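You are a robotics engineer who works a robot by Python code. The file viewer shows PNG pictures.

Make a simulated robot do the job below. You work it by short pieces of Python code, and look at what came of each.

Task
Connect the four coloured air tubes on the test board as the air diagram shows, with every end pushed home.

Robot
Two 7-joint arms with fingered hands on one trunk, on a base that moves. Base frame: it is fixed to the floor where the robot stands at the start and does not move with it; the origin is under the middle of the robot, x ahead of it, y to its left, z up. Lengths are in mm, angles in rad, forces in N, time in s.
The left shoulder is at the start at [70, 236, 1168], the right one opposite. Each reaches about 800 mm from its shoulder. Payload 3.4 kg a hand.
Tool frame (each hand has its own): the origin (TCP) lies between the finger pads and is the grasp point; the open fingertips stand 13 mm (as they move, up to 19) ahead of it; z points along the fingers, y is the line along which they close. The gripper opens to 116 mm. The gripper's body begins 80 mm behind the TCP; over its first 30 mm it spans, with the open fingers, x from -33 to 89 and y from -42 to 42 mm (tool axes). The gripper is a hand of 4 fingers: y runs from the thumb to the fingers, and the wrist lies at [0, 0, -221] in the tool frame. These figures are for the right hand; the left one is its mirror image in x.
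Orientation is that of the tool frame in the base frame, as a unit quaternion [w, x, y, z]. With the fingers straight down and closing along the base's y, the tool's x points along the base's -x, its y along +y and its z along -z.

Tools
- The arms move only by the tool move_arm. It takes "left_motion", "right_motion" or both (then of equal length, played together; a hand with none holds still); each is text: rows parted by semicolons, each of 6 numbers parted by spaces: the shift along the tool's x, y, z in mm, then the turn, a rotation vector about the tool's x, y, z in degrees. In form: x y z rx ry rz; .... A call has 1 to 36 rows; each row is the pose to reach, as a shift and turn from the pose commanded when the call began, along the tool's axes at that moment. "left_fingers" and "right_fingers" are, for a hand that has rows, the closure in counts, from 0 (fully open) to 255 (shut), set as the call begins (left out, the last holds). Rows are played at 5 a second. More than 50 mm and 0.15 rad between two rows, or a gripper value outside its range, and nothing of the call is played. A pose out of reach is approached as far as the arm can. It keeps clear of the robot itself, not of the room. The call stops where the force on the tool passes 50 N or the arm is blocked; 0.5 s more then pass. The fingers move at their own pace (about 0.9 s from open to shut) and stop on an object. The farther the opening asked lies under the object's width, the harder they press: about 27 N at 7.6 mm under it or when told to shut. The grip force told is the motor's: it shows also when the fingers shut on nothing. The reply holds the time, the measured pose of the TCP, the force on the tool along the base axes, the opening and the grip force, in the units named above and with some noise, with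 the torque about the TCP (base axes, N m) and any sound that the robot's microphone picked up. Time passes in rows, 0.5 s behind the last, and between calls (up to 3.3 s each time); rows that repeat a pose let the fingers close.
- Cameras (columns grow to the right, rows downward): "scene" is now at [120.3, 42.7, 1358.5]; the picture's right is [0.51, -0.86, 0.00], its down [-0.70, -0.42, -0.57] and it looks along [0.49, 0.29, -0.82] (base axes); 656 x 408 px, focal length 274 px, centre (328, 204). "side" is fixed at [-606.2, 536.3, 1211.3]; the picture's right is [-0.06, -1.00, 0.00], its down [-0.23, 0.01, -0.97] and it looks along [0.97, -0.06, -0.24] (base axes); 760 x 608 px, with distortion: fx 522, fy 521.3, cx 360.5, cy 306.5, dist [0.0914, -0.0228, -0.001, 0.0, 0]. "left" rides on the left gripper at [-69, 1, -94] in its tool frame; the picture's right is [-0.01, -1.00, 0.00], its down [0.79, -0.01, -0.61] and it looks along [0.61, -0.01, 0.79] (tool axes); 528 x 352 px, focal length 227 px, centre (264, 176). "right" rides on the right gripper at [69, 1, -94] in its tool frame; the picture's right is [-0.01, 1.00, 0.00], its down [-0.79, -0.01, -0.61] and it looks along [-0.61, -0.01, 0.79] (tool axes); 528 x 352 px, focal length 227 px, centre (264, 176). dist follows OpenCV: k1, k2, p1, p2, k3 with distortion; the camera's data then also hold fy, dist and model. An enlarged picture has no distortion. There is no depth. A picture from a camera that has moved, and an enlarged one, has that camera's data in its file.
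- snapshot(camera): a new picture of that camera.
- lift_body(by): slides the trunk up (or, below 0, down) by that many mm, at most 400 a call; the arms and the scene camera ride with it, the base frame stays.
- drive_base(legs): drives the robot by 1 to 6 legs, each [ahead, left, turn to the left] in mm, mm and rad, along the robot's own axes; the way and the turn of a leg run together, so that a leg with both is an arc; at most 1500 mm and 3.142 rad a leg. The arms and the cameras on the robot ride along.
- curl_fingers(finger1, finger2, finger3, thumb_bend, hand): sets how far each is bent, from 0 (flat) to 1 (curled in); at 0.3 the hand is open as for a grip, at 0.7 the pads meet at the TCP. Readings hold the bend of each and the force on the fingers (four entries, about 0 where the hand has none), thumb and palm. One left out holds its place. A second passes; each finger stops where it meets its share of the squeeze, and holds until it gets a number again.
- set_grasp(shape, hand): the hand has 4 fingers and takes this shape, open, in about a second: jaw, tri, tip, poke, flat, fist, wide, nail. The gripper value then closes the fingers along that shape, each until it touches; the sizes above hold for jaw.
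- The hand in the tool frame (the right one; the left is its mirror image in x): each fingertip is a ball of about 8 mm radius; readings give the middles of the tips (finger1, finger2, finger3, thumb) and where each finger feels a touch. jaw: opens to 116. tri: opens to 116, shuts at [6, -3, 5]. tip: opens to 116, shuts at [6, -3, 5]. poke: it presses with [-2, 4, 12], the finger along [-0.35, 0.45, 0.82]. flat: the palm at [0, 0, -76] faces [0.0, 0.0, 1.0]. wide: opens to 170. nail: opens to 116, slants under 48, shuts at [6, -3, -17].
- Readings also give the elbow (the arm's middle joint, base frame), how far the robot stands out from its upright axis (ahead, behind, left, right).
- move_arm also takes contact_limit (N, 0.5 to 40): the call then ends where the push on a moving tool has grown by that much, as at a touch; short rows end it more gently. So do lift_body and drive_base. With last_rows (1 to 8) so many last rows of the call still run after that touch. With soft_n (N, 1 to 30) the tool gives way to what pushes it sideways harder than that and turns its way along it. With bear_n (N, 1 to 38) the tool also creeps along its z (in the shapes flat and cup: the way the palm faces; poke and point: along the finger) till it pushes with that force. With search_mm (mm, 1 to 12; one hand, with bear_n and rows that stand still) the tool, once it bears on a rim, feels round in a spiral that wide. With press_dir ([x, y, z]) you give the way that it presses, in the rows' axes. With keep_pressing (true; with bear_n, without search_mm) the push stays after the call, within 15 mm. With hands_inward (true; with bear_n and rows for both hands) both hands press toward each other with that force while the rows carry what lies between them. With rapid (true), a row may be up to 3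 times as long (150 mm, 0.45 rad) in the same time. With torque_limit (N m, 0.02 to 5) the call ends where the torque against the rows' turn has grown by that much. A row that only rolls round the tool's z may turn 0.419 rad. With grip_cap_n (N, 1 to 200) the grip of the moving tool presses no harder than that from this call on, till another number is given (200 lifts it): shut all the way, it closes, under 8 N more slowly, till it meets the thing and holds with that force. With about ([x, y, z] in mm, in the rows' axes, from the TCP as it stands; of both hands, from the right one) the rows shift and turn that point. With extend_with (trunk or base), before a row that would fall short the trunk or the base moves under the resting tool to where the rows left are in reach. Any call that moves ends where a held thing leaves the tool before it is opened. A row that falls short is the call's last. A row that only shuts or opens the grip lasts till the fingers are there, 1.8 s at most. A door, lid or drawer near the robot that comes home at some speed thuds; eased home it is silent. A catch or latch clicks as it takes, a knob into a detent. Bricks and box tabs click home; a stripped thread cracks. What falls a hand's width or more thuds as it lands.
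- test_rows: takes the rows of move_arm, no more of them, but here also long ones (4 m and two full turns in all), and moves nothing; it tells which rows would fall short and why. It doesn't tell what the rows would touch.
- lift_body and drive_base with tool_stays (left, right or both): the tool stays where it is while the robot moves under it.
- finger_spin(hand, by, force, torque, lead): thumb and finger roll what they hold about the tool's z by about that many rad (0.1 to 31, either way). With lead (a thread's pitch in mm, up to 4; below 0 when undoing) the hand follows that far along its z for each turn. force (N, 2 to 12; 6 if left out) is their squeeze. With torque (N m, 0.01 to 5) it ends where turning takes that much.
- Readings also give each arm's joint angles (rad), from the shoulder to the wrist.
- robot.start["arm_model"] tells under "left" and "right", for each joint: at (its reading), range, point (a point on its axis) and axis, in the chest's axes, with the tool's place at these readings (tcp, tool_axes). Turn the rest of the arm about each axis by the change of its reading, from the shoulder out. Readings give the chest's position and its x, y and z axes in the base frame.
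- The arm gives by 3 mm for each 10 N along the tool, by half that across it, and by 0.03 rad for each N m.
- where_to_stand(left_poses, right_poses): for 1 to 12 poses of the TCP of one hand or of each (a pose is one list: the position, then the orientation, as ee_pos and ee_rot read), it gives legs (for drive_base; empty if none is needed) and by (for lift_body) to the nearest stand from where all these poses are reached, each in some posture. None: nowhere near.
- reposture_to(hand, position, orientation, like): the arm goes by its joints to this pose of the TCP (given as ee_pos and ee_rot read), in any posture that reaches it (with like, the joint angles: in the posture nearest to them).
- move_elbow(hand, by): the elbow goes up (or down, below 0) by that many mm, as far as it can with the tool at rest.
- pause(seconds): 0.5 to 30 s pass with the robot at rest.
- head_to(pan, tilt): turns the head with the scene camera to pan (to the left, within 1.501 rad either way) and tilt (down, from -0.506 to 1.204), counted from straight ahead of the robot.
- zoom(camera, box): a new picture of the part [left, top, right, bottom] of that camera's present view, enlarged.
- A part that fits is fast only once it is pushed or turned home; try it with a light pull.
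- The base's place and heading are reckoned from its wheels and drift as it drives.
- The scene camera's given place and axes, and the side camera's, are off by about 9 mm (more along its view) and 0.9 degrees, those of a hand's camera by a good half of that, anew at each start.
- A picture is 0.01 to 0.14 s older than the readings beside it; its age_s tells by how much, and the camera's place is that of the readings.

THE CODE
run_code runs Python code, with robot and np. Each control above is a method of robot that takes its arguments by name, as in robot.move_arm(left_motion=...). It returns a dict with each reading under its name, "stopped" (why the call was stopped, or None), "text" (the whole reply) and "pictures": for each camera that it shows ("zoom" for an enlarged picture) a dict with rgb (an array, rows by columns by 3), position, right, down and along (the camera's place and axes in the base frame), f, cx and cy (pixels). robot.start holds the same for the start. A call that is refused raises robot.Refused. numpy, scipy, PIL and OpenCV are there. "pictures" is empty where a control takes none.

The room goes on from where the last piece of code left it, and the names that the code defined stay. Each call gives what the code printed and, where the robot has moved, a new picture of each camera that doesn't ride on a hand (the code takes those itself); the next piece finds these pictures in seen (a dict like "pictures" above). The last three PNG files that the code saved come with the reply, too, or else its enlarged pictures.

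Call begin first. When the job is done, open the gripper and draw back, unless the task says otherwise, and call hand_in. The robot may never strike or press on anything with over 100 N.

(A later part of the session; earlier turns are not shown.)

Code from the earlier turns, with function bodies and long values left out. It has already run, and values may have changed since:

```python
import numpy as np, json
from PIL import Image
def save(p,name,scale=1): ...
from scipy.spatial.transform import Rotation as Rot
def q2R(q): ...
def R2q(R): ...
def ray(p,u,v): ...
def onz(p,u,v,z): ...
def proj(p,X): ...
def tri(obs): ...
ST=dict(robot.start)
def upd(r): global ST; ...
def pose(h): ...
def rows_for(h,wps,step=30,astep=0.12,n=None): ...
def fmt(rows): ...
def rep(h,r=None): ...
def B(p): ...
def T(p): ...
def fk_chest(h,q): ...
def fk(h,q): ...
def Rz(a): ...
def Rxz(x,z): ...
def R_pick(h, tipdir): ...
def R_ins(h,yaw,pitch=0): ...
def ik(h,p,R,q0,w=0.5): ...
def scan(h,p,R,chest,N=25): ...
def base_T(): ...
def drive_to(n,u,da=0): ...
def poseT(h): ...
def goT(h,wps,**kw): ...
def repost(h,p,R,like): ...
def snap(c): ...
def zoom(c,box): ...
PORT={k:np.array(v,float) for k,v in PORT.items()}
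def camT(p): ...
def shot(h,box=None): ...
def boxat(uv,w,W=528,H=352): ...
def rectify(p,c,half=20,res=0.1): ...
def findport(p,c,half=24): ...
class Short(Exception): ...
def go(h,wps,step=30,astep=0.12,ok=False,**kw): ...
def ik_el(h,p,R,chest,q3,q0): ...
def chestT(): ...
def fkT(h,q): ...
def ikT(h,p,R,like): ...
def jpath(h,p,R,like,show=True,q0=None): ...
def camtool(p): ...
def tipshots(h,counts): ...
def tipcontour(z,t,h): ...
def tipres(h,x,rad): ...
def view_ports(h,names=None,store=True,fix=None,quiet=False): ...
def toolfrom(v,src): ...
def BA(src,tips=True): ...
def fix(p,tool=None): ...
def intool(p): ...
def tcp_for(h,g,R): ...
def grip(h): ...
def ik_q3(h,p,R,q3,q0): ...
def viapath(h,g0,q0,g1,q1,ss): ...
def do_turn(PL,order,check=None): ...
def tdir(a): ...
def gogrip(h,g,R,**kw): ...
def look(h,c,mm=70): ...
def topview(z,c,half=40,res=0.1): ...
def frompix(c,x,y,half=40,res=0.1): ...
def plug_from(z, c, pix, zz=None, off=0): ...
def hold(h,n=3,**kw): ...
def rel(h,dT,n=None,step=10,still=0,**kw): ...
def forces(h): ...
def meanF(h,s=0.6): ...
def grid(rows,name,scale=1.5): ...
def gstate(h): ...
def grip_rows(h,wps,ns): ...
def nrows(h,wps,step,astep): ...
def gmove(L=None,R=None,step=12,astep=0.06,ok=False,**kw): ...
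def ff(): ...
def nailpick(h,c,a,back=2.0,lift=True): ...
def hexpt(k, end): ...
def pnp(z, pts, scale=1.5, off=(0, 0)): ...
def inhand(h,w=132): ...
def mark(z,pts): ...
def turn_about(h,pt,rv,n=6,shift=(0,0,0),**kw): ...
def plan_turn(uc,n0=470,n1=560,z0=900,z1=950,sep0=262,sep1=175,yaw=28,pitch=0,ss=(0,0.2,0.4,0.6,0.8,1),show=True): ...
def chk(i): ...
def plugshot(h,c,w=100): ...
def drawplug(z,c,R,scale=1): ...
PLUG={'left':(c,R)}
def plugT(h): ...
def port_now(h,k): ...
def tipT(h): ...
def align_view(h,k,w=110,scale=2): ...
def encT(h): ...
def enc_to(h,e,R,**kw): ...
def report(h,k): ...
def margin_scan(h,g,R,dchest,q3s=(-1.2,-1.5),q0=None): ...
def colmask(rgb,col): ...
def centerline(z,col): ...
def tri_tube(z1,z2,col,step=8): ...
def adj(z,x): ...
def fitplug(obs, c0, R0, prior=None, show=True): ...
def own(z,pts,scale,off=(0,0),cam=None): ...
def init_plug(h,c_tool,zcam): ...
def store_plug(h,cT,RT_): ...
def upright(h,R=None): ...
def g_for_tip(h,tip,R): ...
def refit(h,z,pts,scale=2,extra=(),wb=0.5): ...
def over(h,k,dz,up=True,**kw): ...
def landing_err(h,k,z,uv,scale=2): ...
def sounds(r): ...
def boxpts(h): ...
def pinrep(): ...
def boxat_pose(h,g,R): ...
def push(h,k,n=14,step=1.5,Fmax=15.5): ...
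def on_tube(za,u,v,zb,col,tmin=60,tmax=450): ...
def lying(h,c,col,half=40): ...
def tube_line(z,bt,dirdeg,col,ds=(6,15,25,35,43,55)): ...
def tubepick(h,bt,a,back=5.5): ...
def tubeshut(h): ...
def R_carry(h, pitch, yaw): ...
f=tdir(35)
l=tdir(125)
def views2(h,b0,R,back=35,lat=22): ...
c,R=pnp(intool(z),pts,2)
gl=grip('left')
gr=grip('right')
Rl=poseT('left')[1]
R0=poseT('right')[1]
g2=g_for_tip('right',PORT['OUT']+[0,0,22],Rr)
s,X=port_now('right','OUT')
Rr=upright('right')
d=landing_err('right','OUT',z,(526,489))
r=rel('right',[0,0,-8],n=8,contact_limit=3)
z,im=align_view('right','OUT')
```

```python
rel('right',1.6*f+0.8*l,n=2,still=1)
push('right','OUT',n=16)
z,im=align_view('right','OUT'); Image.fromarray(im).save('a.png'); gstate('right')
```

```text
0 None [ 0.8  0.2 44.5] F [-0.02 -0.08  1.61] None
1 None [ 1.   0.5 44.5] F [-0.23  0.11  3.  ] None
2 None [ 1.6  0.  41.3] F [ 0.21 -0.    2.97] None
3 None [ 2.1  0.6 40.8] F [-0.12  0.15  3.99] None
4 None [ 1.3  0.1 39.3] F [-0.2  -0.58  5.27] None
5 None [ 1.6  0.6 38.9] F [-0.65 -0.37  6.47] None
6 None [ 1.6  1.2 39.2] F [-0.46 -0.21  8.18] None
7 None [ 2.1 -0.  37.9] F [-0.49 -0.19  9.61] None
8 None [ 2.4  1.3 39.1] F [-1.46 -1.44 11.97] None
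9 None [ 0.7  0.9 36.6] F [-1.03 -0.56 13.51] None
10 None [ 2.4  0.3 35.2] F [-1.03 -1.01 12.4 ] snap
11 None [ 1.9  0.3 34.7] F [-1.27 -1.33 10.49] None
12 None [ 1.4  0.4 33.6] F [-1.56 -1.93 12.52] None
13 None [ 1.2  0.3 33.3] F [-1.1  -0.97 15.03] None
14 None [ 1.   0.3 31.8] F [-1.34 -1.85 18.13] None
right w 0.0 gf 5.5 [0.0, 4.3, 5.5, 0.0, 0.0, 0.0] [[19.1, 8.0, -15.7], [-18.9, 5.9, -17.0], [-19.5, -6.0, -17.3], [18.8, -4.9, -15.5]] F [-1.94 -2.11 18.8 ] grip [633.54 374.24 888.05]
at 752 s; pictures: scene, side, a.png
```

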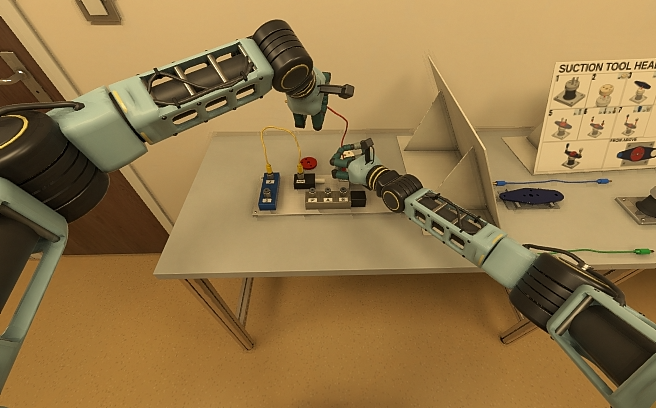

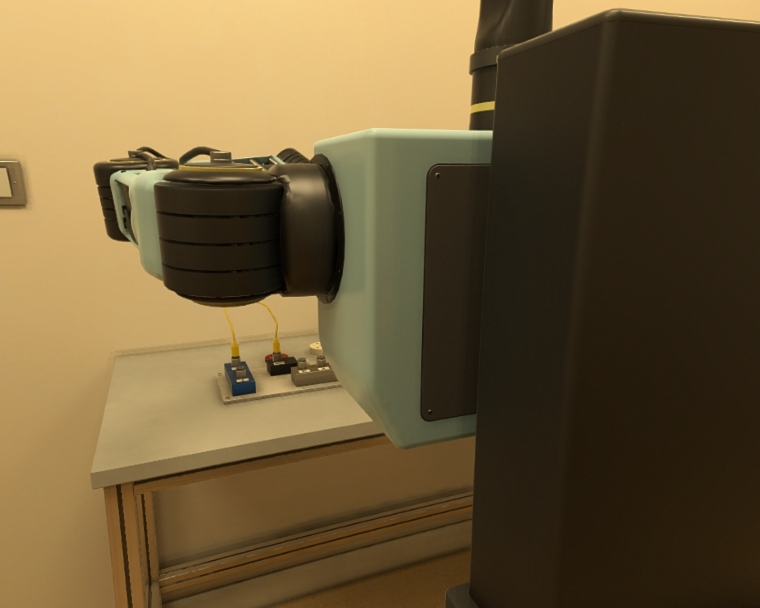

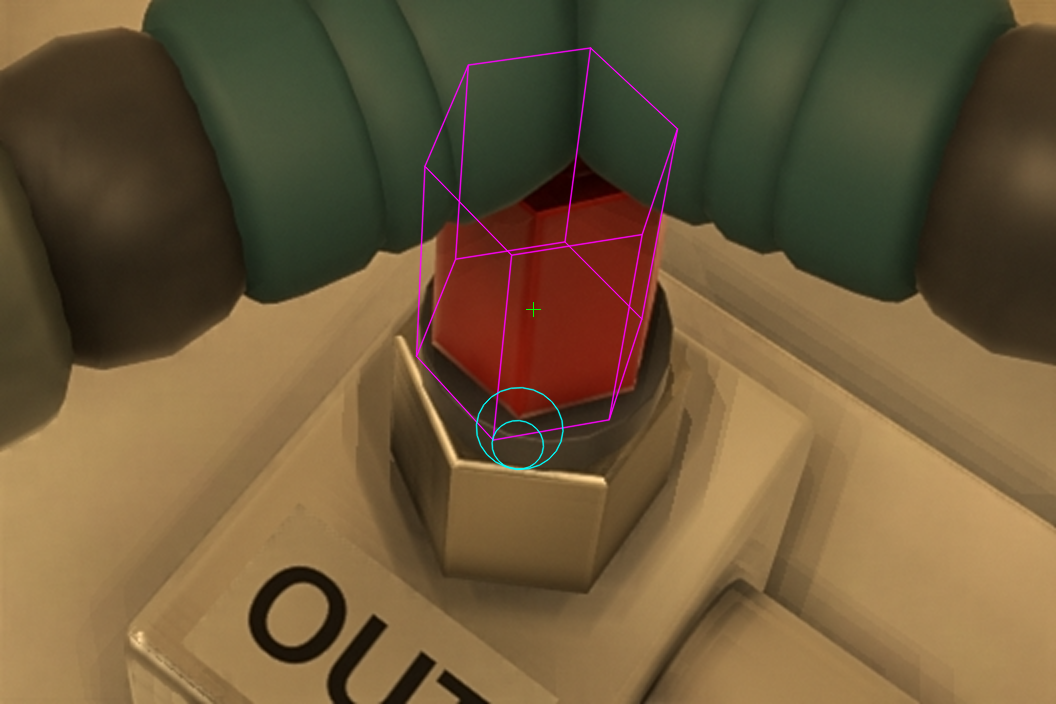

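```python
def finish(h,k,back=55,openv=130):
    F=T(ST[h+'_mean force'])
    r=rel(h,[0,0,6],n=3,still=2); F=T(ST[h+'_mean force']); print('ease',F)
    for i in range(8):
        if F[2]<-2.5: break
        r=rel(h,[0,0,1.2],n=1,still=2); F=T(ST[h+'_mean force']); print('pull',(grip(h)-PORT[k]).round(1),F)
    a=look(h,PORT[k]+[0,0,8],45)
    rel(h,[0,0,-1.2],n=1,still=1)
    hold(h,4,**{h+'_fingers':openv})
    zt=poseT(h)[1][:,2].copy(); zt[2]=0; zt/=np.linalg.norm(zt)
    r=rel(h,-back*zt+[0,0,20],step=8,contact_limit=4); print('back',r['stopped'])
    return a,look(h,PORT[k]+[0,0,8],60)
a,b=finish('right','OUT'); grid([[a,b]],'a.png',1.3)
```

```text
ease [-0.95 -0.9  10.2 ]
pull [ 0.1  0.7 33.3] [-1.44 -0.6   7.58]
pull [ 0.2  0.4 33.6] [-1.43  0.07  6.05]
pull [ 0.2 -0.6 33.8] [-1.52  0.02  3.2 ]
pull [-0.1 -0.3 34.1] [-0.24 -0.49  1.99]
pull [ 1.2 -0.3 34.5] [-0.99 -1.18 -1.69]
pull [ 1.1 -0.3 34.6] [-0.82 -0.72 -3.38]
back None
at 764 s; pictures: scene, side, a.png
```

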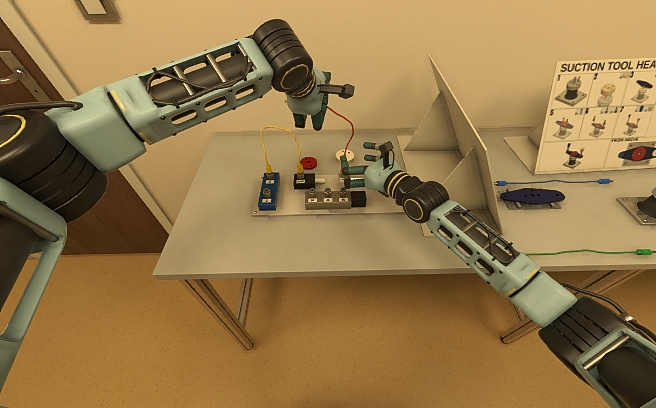

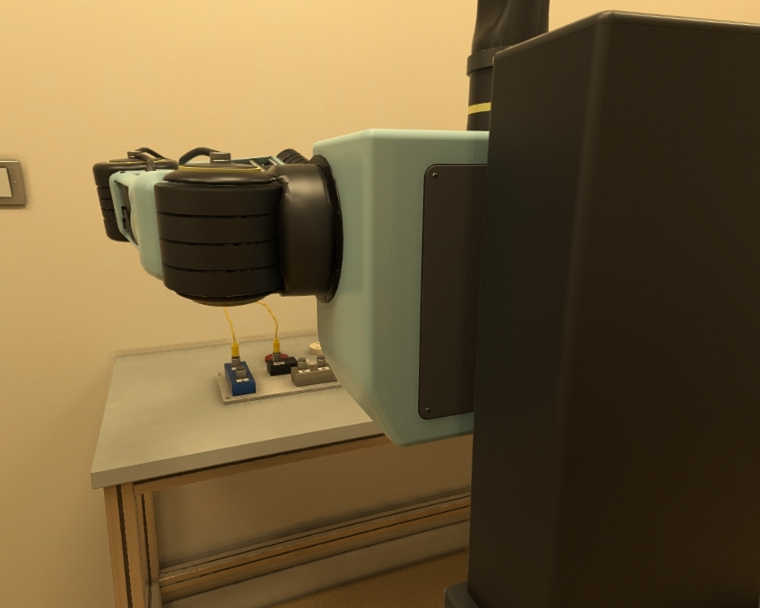

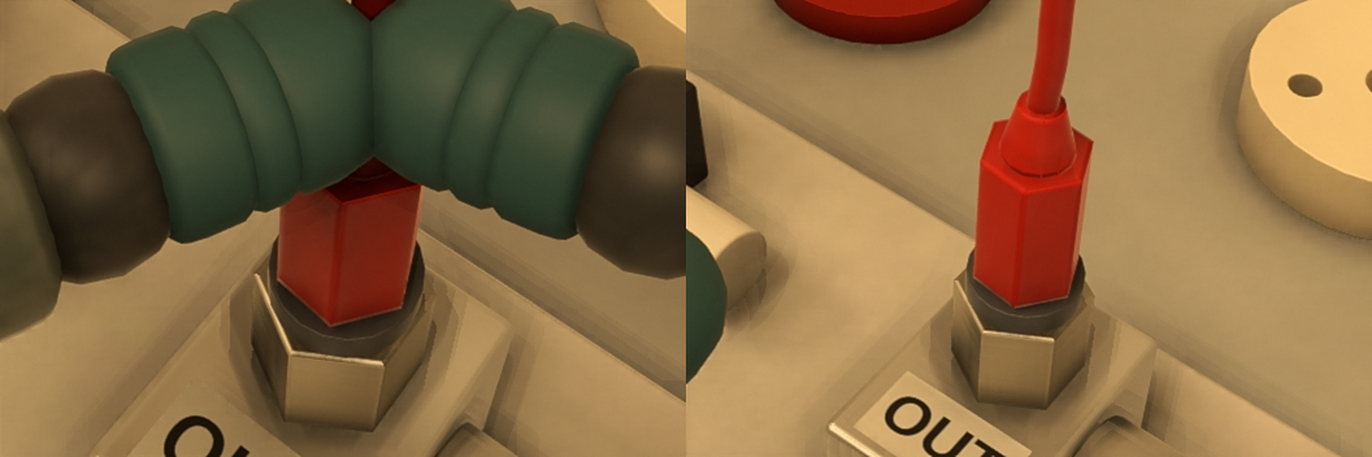

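```python
gmove(R=[([520,310,935],R_ins('right',40,5)),([470,285,935],R_ins('right',45,0))],step=12)
def trypath(h,W,step=10,astep=0.06):
    ns=nrows(h,W,step,astep); r=robot.test_rows(**{h+'_motion':fmt(grip_rows(h,W,ns))}); print(sum(ns),r['text'][:600])
Rt=R_ins('left',-38,20); W=[([560,430,965],Rt)]
q=np.array(ST['left_joint angles']); g0=grip('left'); R0=poseT('left')[1]; rv=Rot.from_matrix(R0.T@Rt).as_rotvec()
for s in np.linspace(0,1,7):
    R_=R0@Rot.from_rotvec(rv*s).as_matrix(); g=g0+(np.array(W[0][0])-g0)*s; q,e=ikT('left',tcp_for('left',g,R_),R_,q); print(q,round(e,1),np.linalg.norm(g-38*R_[:,0]-PORT['OUT']-[0,0,30]).round())
trypath('left',W)
z=shot('left',[215,195,320,265]); save(z,'a.png',1.5)
```

```text
[ 1.66  0.33 -1.54  1.29  1.09 -1.07  0.82] 0.0 186.0
[ 1.59  0.39 -1.49  1.36  1.09 -0.99  1.01] 0.0 179.0
[ 1.5   0.45 -1.44  1.43  1.05 -0.9   1.2 ] 0.0 171.0
[ 1.4   0.5  -1.39  1.5   0.99 -0.81  1.41] 0.0 163.0
[ 1.28  0.55 -1.32  1.56  0.89 -0.71  1.63] 0.0 156.0
[ 1.12  0.57 -1.22  1.61  0.75 -0.62  1.86] 0.0 147.0
[ 0.93  0.56 -1.08  1.65  0.57 -0.54  2.07] 0.0 139.0
24 every row is in reach
left fingertips at the last pose, as now bent (base frame): [[413.0, 583.0, 1003.0], [400.0, 586.0, 967.0], [396.0, 577.0, 967.0], [409.0, 572.0, 1003.0]]
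at 768 s; pictures: scene, side, a.png
```

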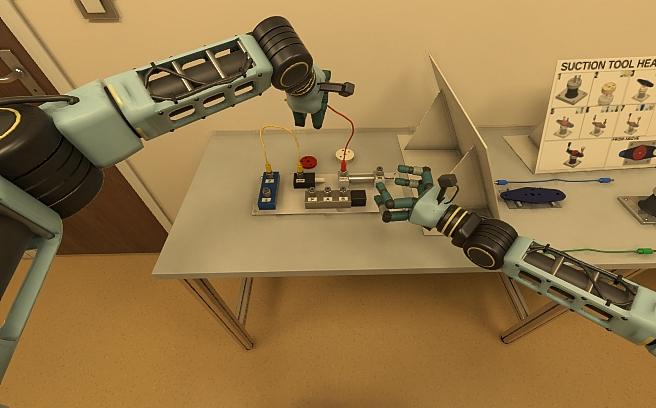

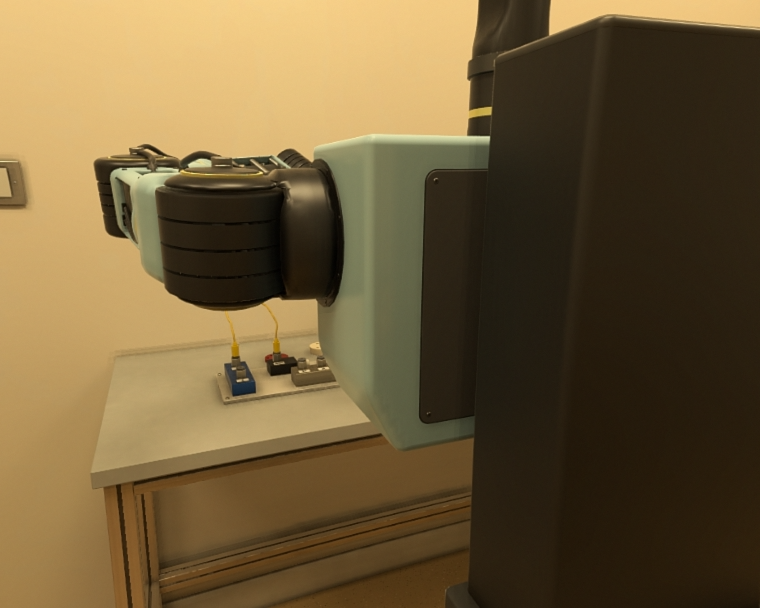

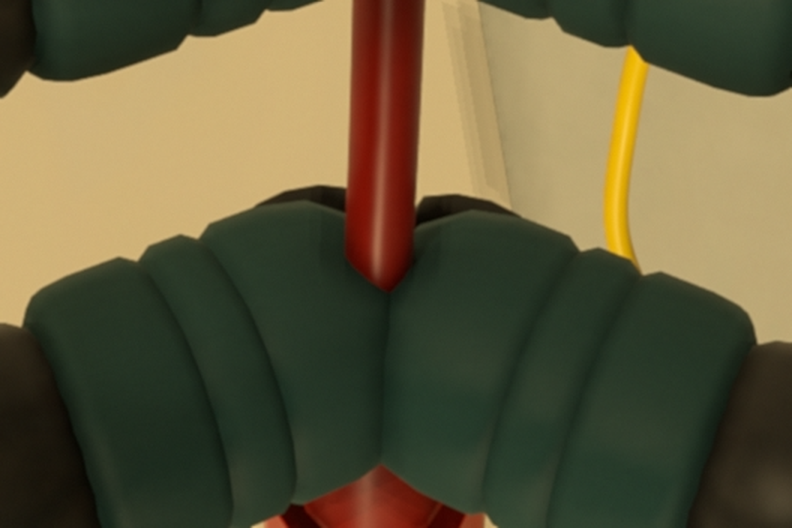

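```python
gmove(L=W,step=10); print(ST['left_joint angles'],forces('left')); gstate('left')
z=shot('left',[210,220,315,290]); save(z,'a.png',2); zr=fix(shot('right')); save(zr,'b.png',1.5)
```

```text
[0.958, 0.565, -1.122, 1.653, 0.543, -0.538, 2.122] [-0.1   0.03  1.  ]
left w 0.1 gf 12.2 [0.0, 0.0, 0.0, 0.2, 0.1, 0.1] [[-19.3, 5.2, -16.5], [19.3, 5.7, -17.0], [19.3, -5.4, -18.2], [-18.9, -5.1, -17.9]] F [-0.1   0.03  1.  ] grip [560.66 431.41 964.81]
at 773 s; pictures: scene, side, a.png, b.png
```

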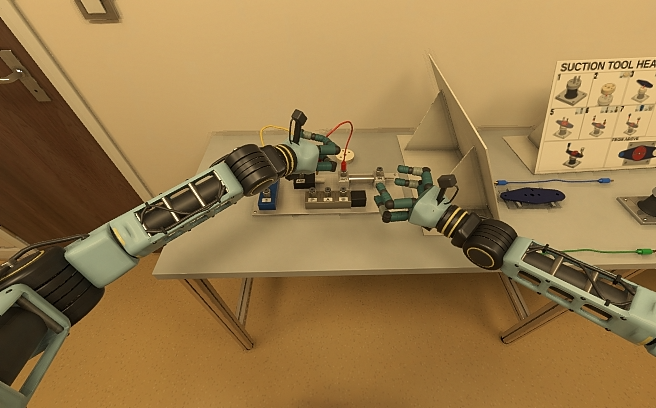

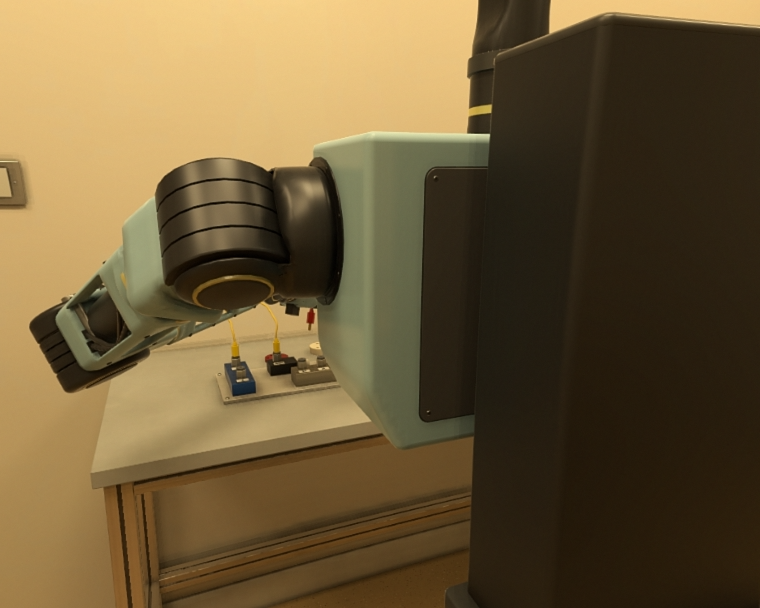

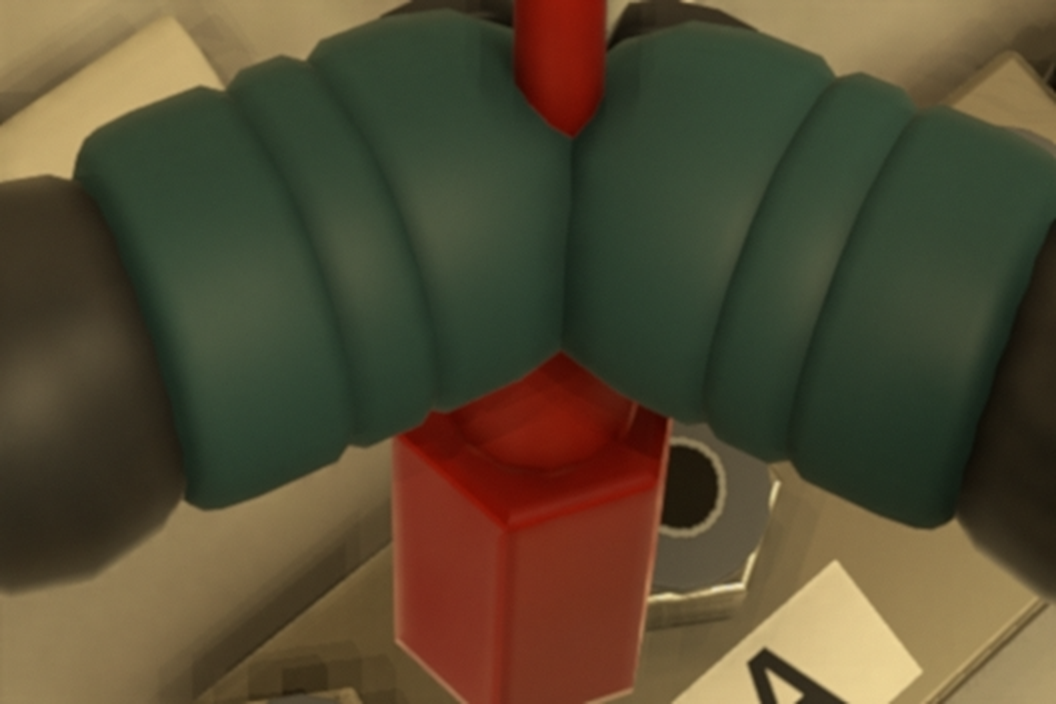

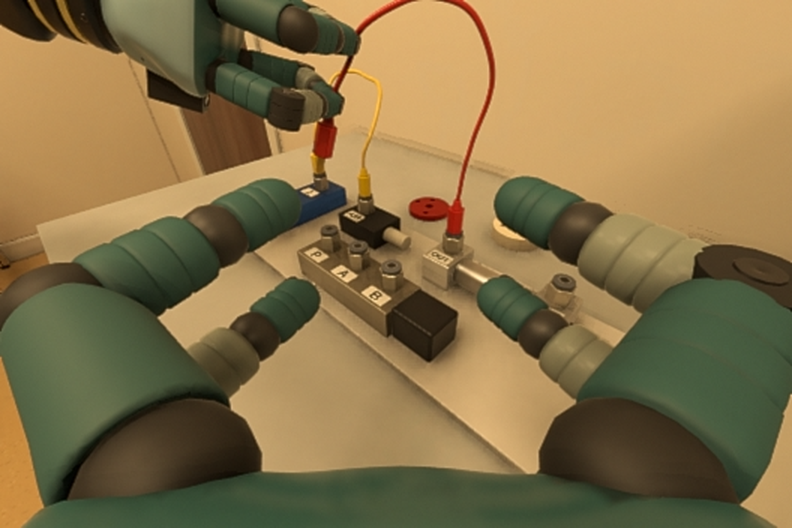

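```python
print(T(ST['left_elbow']))
z=shot('left',[210,238,315,308]); save(z,'a.png',2)
zr=look('right',grip('left')-[0,0,28],50); save(zr,'b.png',1.5)
```

```text
[ 208.29  774.48 1036.1 ]
at 773 s; pictures: a.png, b.png
```

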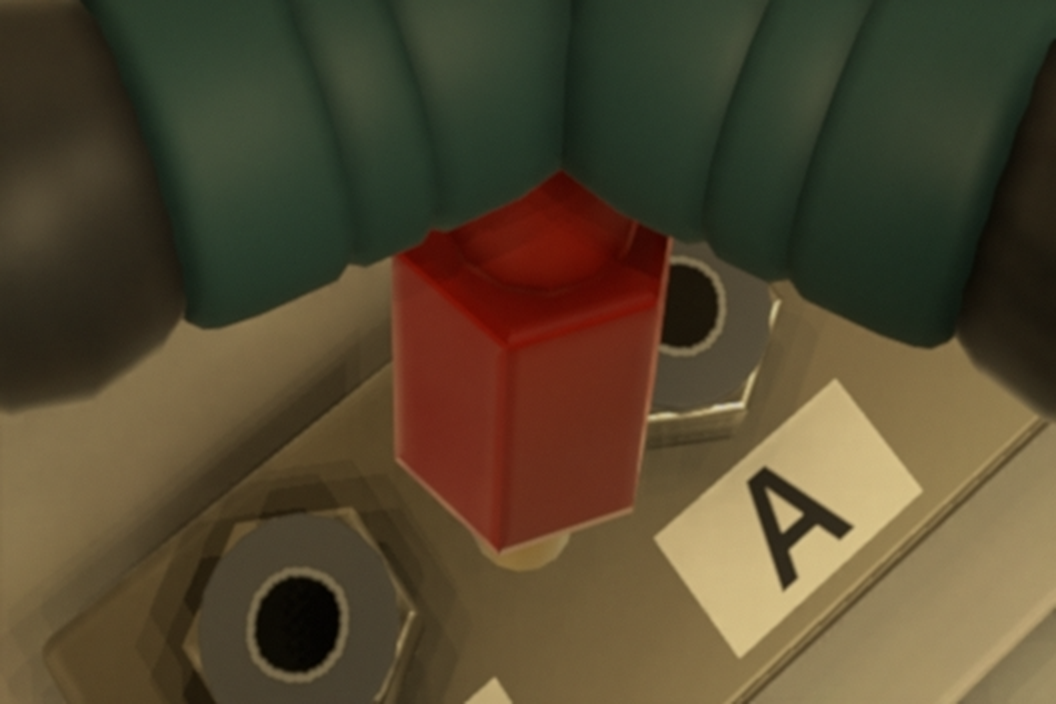

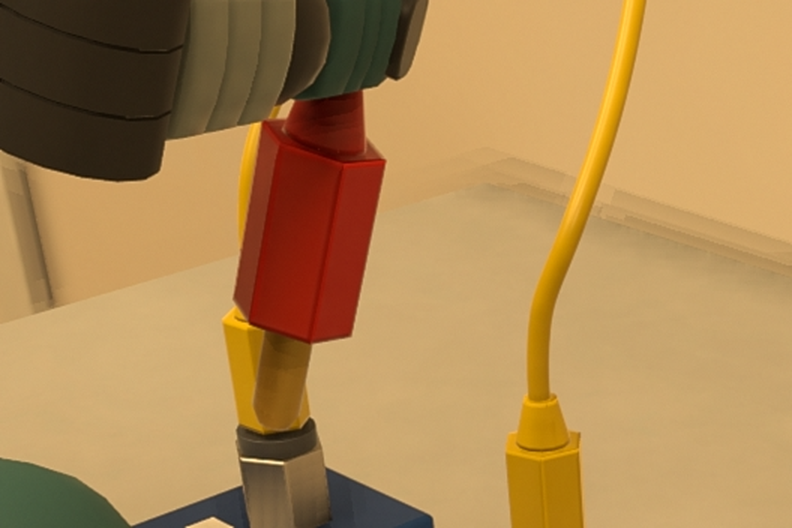

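```python
pts=[(1,-1,657,301),(2,-1,508,347),(3,-1,394,256),(1,1,633,509),(2,1,500,552),(3,1,397,459)]
c,R=pnp(fix(z),pts,2); store_plug('left',c,R)
a=drawplug(zr,c,R,1)
Rr=upright('left'); print(Rr[:,2],Rr[:,1])
s,X=port_now('right','A'); print(s,X,X-PORT['A'])
gmove(L=[(g_for_tip('left',PORT['A']+[0,0,12],Rr),Rr)],step=6); hold('left',1); print(ST['left_joint angles'])
z,im=align_view('left','A'); Image.fromarray(im).save('a.png'); report('left','A'); print(boxpts('left').round())
zr=look('right',PORT['A']+[0,0,18],50); grid([[a,drawplug(zr,*plugT('left'),1)]],'b.png',1.3)
```

```text
centre [553.09 439.21 938.39] axis [-0.229, 0.194, -0.954] theta -72.5 err px 2.0
in tool [ 47.52   1.37 -14.03] [1.   0.01 0.05] boot top [ 28.54   1.23 -14.89]
[ 0.79 -0.61 -0.05] [ 0.61  0.79 -0.01]
0.9242776036262512 [558.16 417.66 856.38] [ 0.4 -0.7  0. ]
[0.559, 0.384, -0.846, 1.511, 0.087, -0.126, 2.147]
rel. hole (fwd,left,up): plug [ 2.45 -1.05 36.45] tip [ 2.48 -1.18 10.45] axis [ 0. -0. -1.] pads [ 4.73 -2.08 64.91] enc [  6.39  -1.62 102.87]
[[481. 425. 892.]
 [453. 446. 893.]
 [505. 456. 891.]
 [478. 478. 893.]]
at 776 s; pictures: scene, side, a.png, b.png
```

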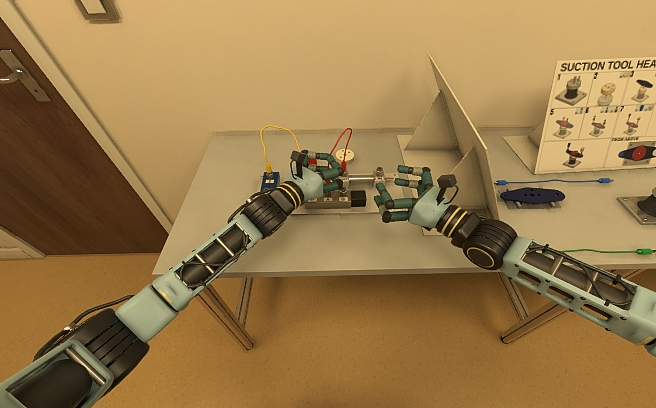

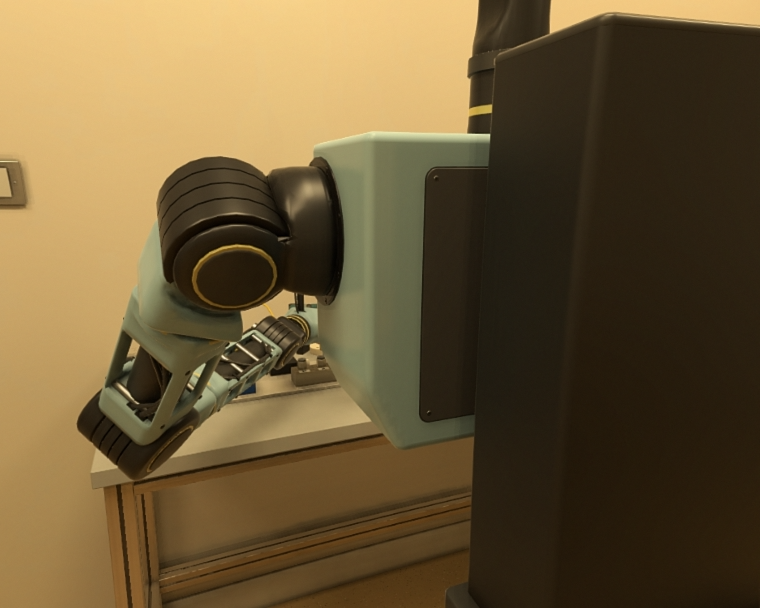

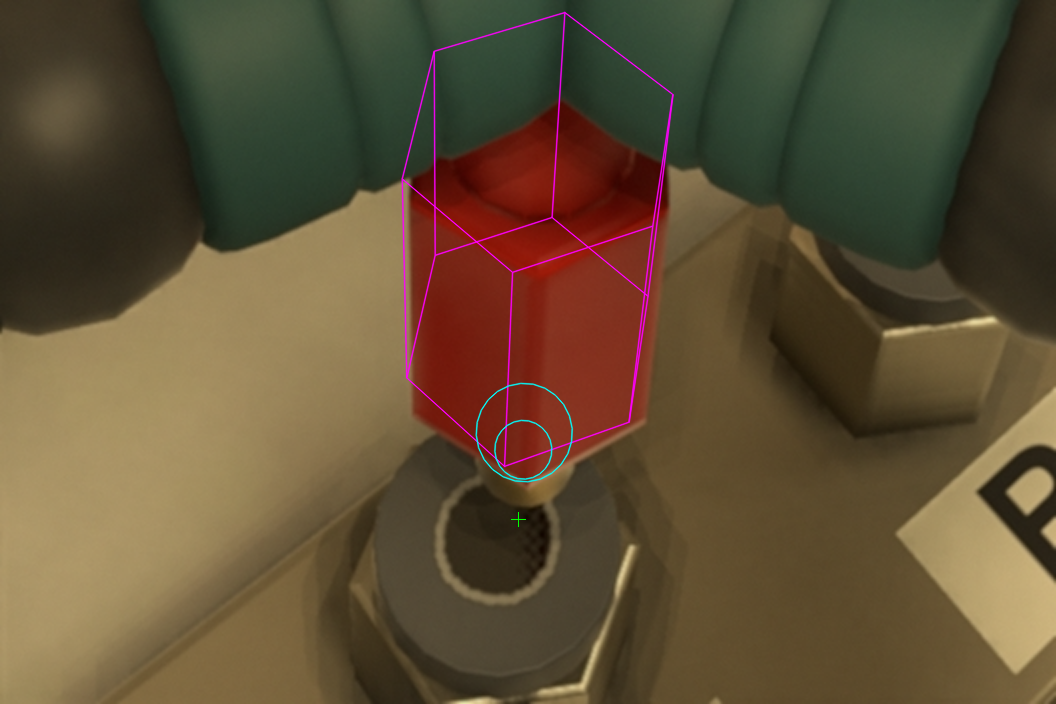

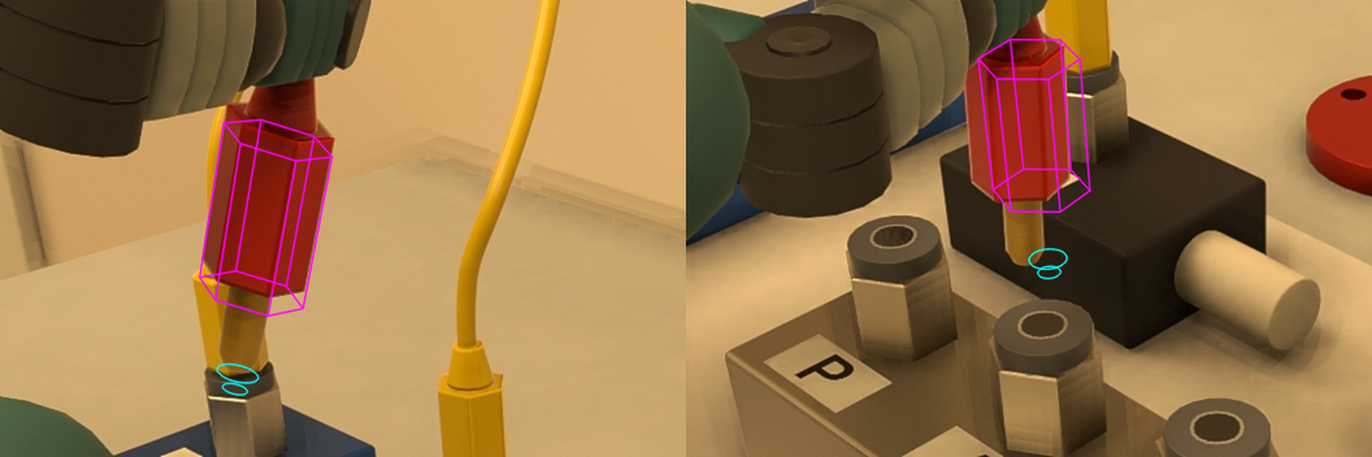

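```python
offs=np.array([(1043-686)/1.3,325/1.3])-proj(zr,PORT['A']); print(offs)
refit('left',z,[(1,-1,668,208),(2,-1,535,280),(3,-1,409,205),(1,1,647,421),(2,1,527,488),(3,1,413,414)],extra=[(zr,np.array([0,0,26.]),(1023-686)/1.3-offs[0],262/1.3-offs[1],3.0)],wb=3)
d=landing_err('left','A',z,(497,540)); report('left','A')
Rr=upright('left'); print(Rr[:,2])
tip=tipT('left')[0]; X=tip+d
gmove(L=[(g_for_tip('left',X+[0,0,5],Rr),Rr)],step=3); hold('left',1)
z,im=align_view('left','A'); Image.fromarray(im).save('a.png'); report('left','A')
zr=look('right',PORT['A']+[0,0,18],50); Image.fromarray(drawplug(zr,*plugT('left'),1.5)).save('b.png')
```

```text
[3.65 1.24]
fit centre [557.41 417.35 895.8 ] axis [-0.03  0.   -1.  ] res 3.1
in tool [ 44.64   1.38 -16.26] [ 1.   -0.    0.02] boot top [ 25.64   1.39 -16.68]
err [  2.05   0.36 -13.43]
rel. hole (fwd,left,up): plug [ 0.34 -1.01 39.42] tip [-0.23 -1.33 13.43] axis [-0.02 -0.01 -1.  ] pads [ 4.73 -2.08 64.91] enc [  6.39  -1.62 102.87]
[ 0.79 -0.62 -0.02]
rel. hole (fwd,left,up): plug [ 0.8   1.43 31.96] tip [0.92 1.38 5.96] axis [ 0. -0. -1.] pads [ 4.5   0.09 57.54] enc [ 5.14  0.15 95.53]
at 777 s; pictures: scene, side, a.png, b.png
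```

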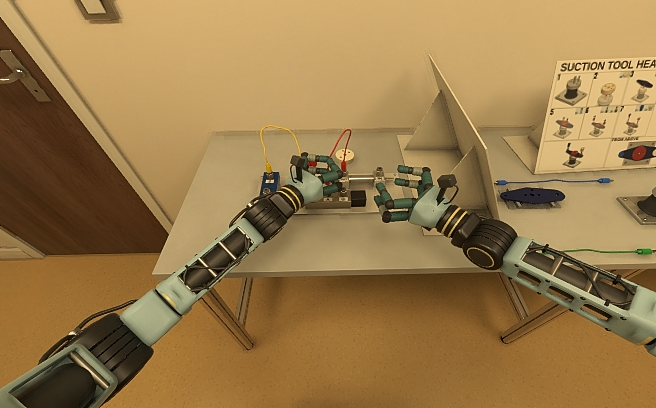

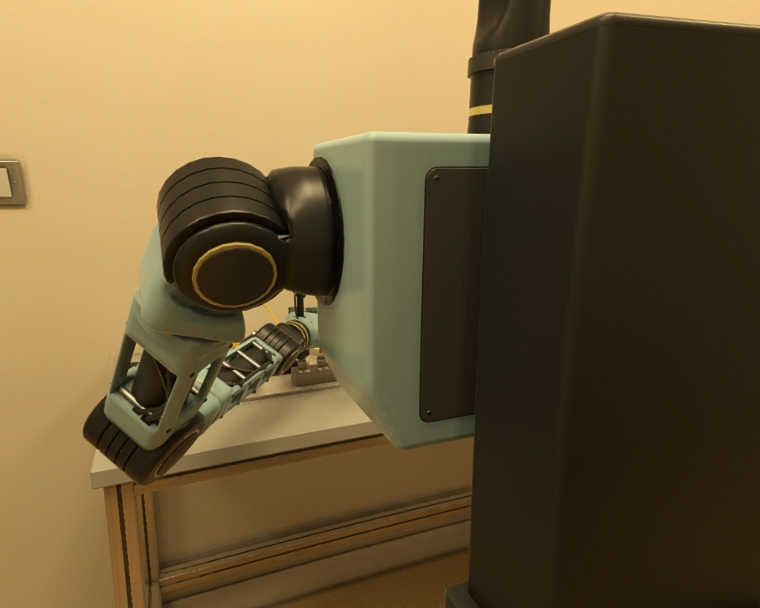

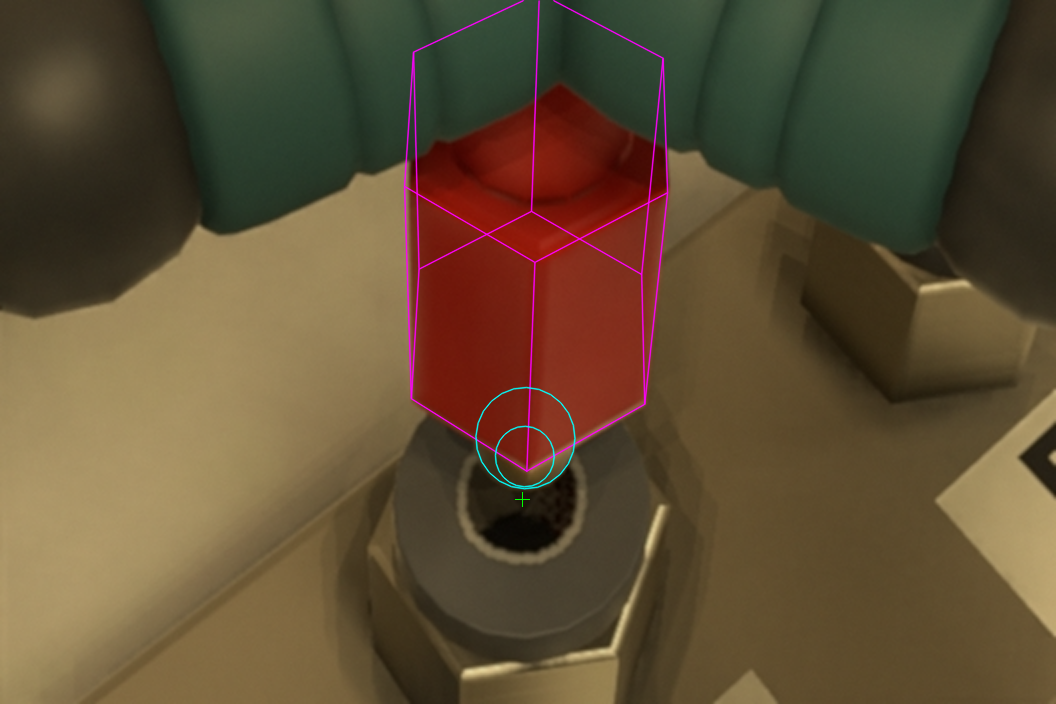

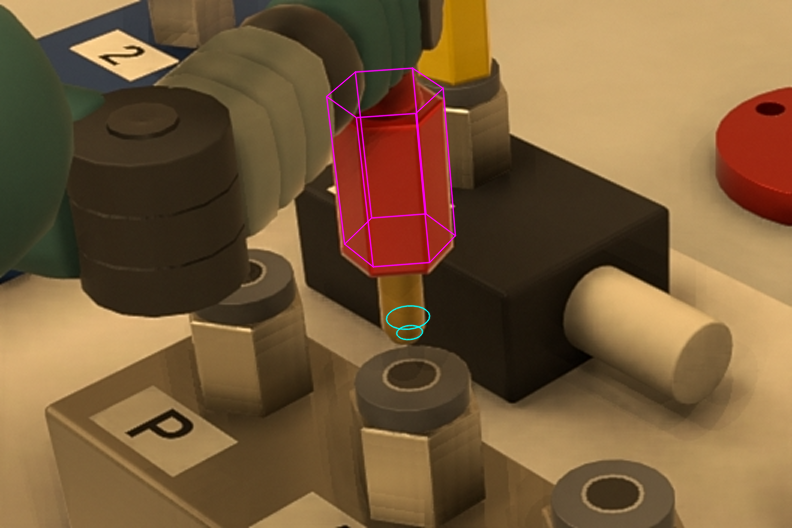

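```python
fL=tdir(-38); lL=tdir(52)
r=rel('left',0.5*fL+[0,0,-9.5],n=10,contact_limit=2.5); F=meanF('left'); print(r['stopped'],F); report('left','A')
a=look('right',PORT['A']+[0,0,18],50)
if not r['stopped'] and F[2]<2.5:
    push('left','A',n=5)
b=look('right',PORT['A']+[0,0,18],50); grid([[a,b]],'b.png',1.3)
z,im=align_view('left','A'); Image.fromarray(im).save('a.png')
```

```text
None [-0.41  0.43  0.15]
rel. hole (fwd,left,up): plug [ 0.48 -1.46 22.96] tip [ 0.6  -1.51 -3.04] axis [ 0. -0. -1.] pads [ 4.18 -2.8  48.54] enc [ 4.82 -2.74 86.53]
0 None [ 0.9 -2.5 47.7] F [-0.55  0.24  0.84] None
1 None [ 1.4 -3.7 46.3] F [-0.41  0.05  2.8 ] None
2 None [ 2.1 -2.7 45.3] F [-0.13 -0.12  3.28] None
3 None [ 3.9 -5.2 43.4] F [-0.05 -0.06  2.8 ] None
4 None [ 2.6 -4.  41.9] F [0.28 0.27 3.93] None
at 785 s; pictures: scene, side, b.png, a.png
```

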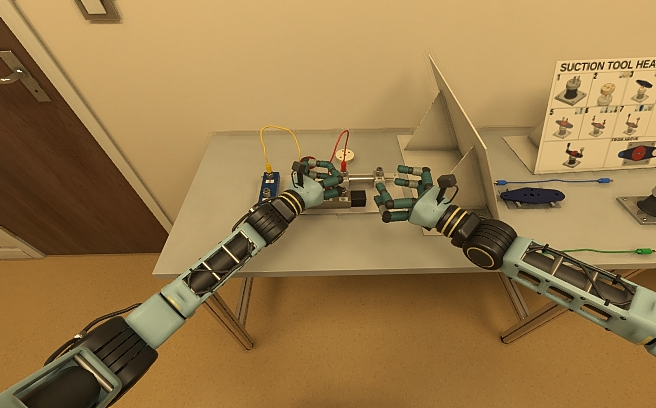

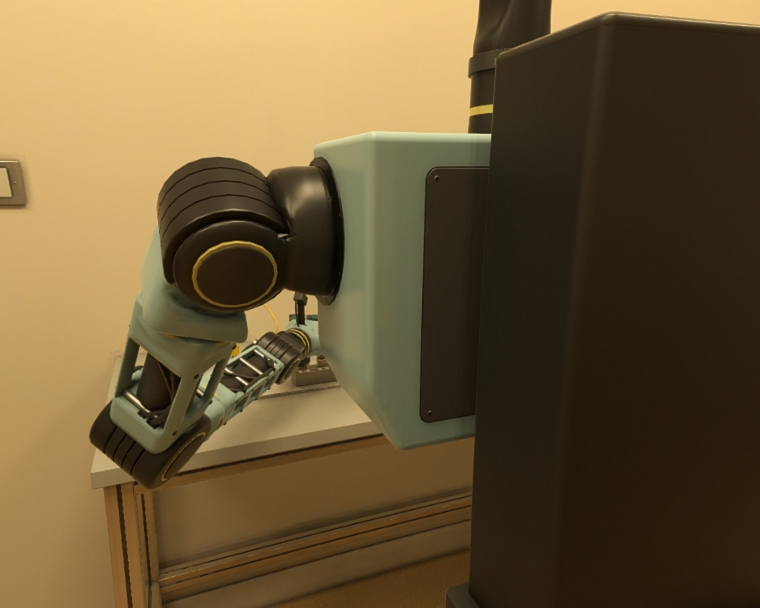

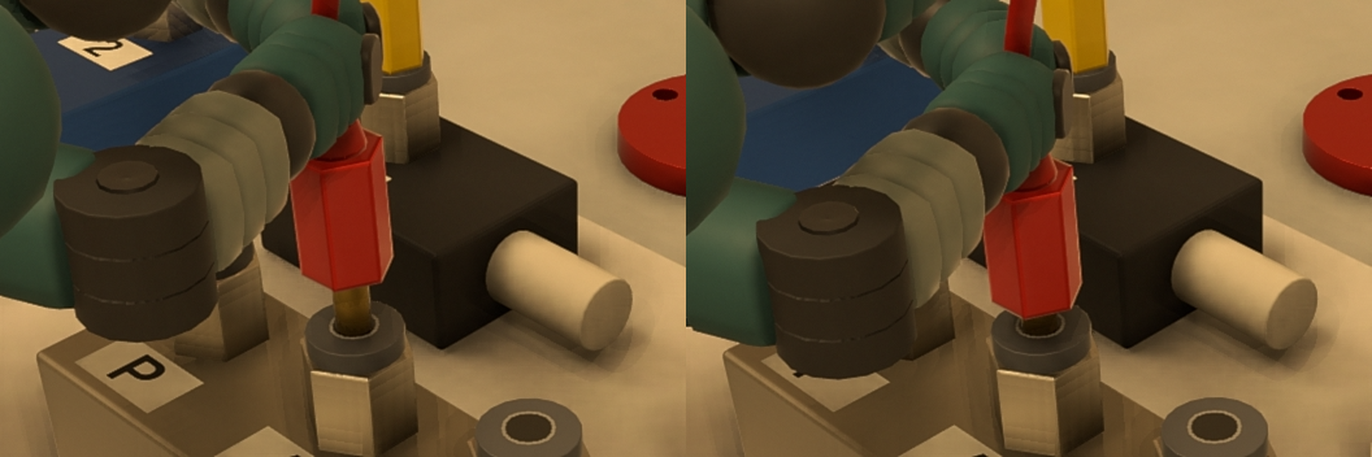

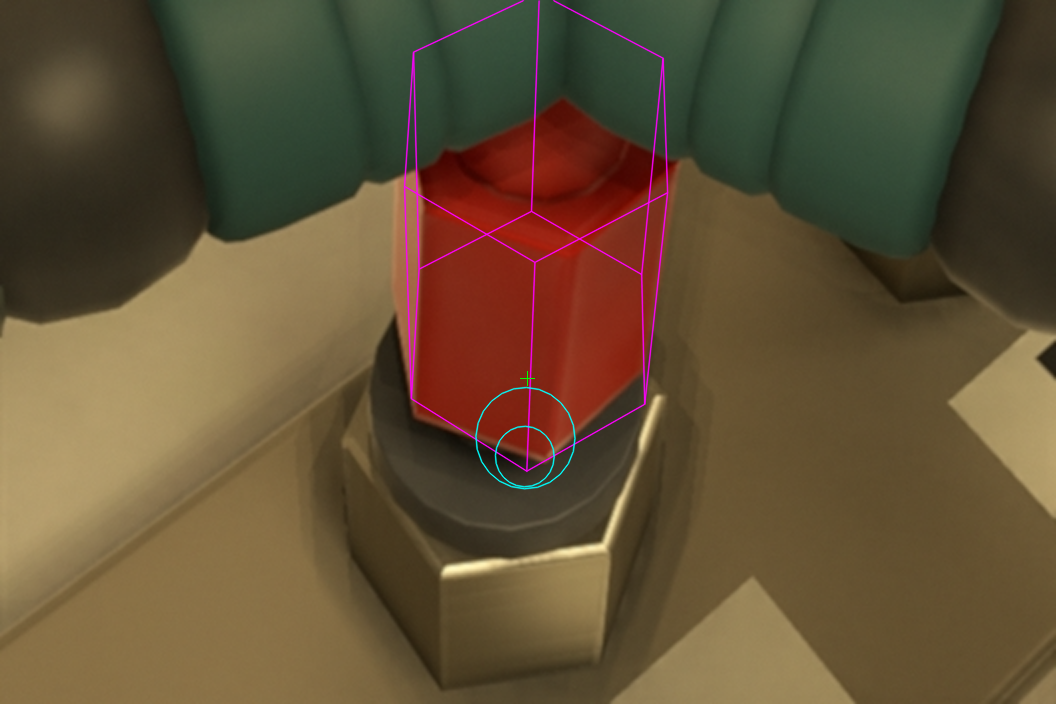

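```python
rel('left',0.6*lL,n=1)
hd=push('left','A',n=12)
b=look('right',PORT['A']+[0,0,18],50); z,im=align_view('left','A'); grid([[b,z]],'b.png',1.3); gstate('left')
```

```text
0 None [ 2.5 -3.4 41.4] F [ 0.01 -0.45  5.97] None
1 None [ 3.1 -3.  40.7] F [-0.1   0.24  8.13] None
2 None [ 2.8 -3.7 40.9] F [-0.03 -0.26  8.53] None
3 None [ 2.9 -4.1 39.4] F [ 0.16  0.45 10.24] None
4 None [ 2.8 -4.2 37.6] F [ 0.32  0.2  11.67] None
5 None [ 1.2 -3.6 36.7] F [0.25 0.13 8.86] snap
6 None [ 2.  -3.2 35.5] F [0.37 0.17 9.66] None
7 None [ 1.8 -3.2 35.2] F [ 1.    0.97 13.45] None
8 None [ 2.1 -3.  34.3] F [ 0.84  0.34 15.32] None
9 None [ 2.  -3.2 34. ] F [ 1.55  0.51 18.45] None
left w 0.1 gf 27.1 [0.0, 0.1, 0.0, 0.0, 0.0, 0.0] [[-19.3, 5.5, -17.9], [18.9, 5.1, -18.1], [19.3, -5.4, -18.2], [-18.9, -5.1, -17.9]] F [ 1.98  1.26 19.4 ] grip [559.76 415.19 890.42]
at 796 s; pictures: scene, side, b.png
```

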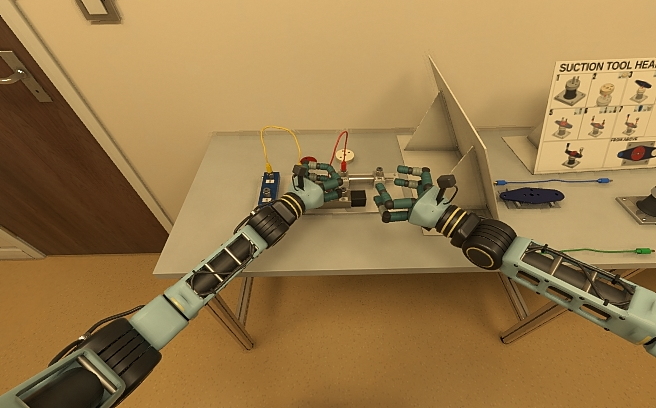

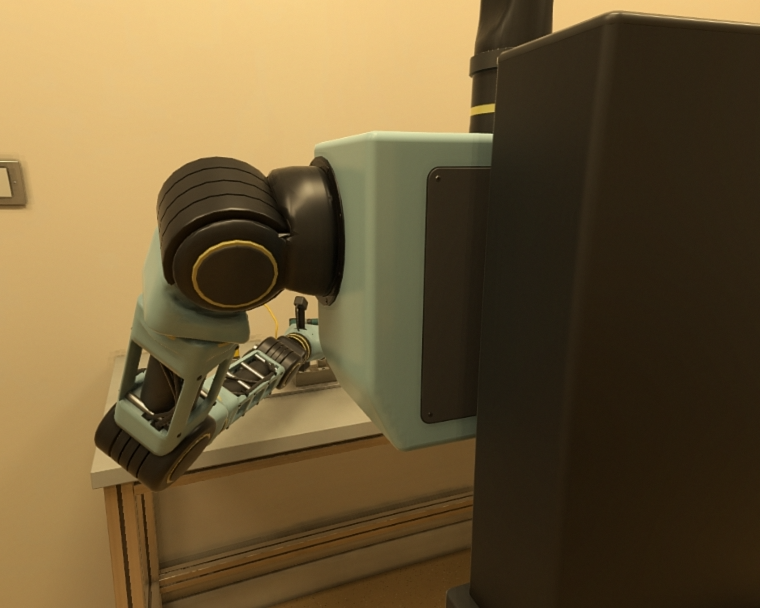

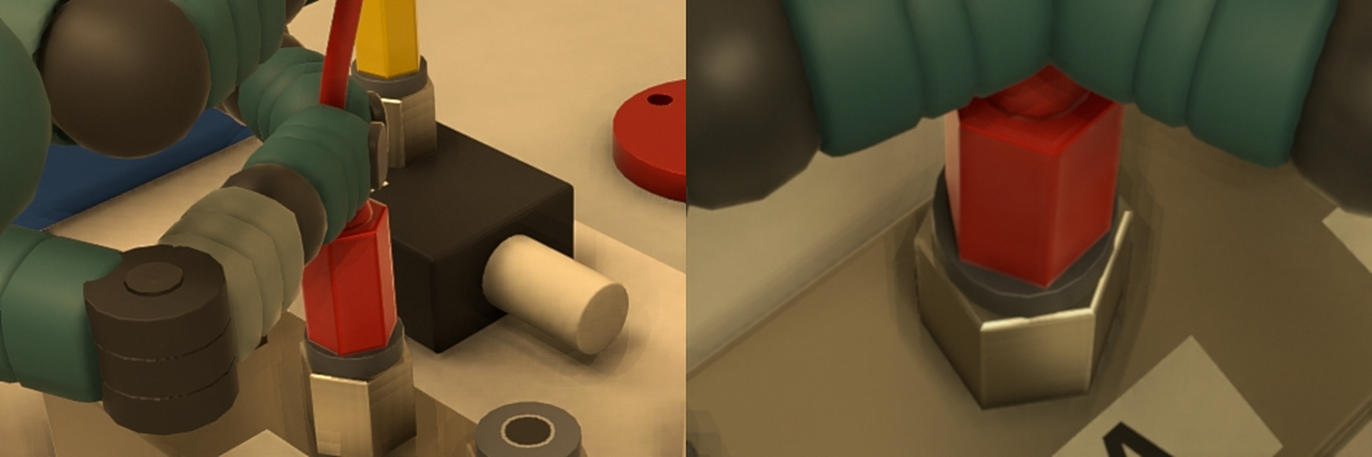

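```python
def finish(h,k,back=55,openv=130):
    r=rel(h,[0,0,8],n=4,still=2); F=T(ST[h+'_mean force']); print('ease',F)
    for i in range(8):
        if F[2]<-2.5: break
        r=rel(h,[0,0,1.2],n=1,still=2); F=T(ST[h+'_mean force'])
    print('pull',(grip(h)-PORT[k]).round(1),F)
    a=look(h,PORT[k]+[0,0,8],45)
    rel(h,[0,0,-1.2],n=1,still=1)
    hold(h,4,**{h+'_fingers':openv})
    zt=poseT(h)[1][:,2].copy(); zt[2]=0; zt/=np.linalg.norm(zt)
    r=rel(h,-back*zt+[0,0,20],step=8,contact_limit=4); print('back',r['stopped'])
    return a,look(h,PORT[k]+[0,0,8],60)
a,b=finish('left','A')
gmove(L=[([440,520,950],R_ins('left',-35,0))],step=12)
grid([[a,b],[shot('left'),shot('right')]],'a.png',1.3)
```

```text
ease [0.73 0.57 5.31]
pull [ 2.6 -3.  37.7] [-0.12  0.14 -4.33]
back None
at 808 s; pictures: scene, side, a.png
```

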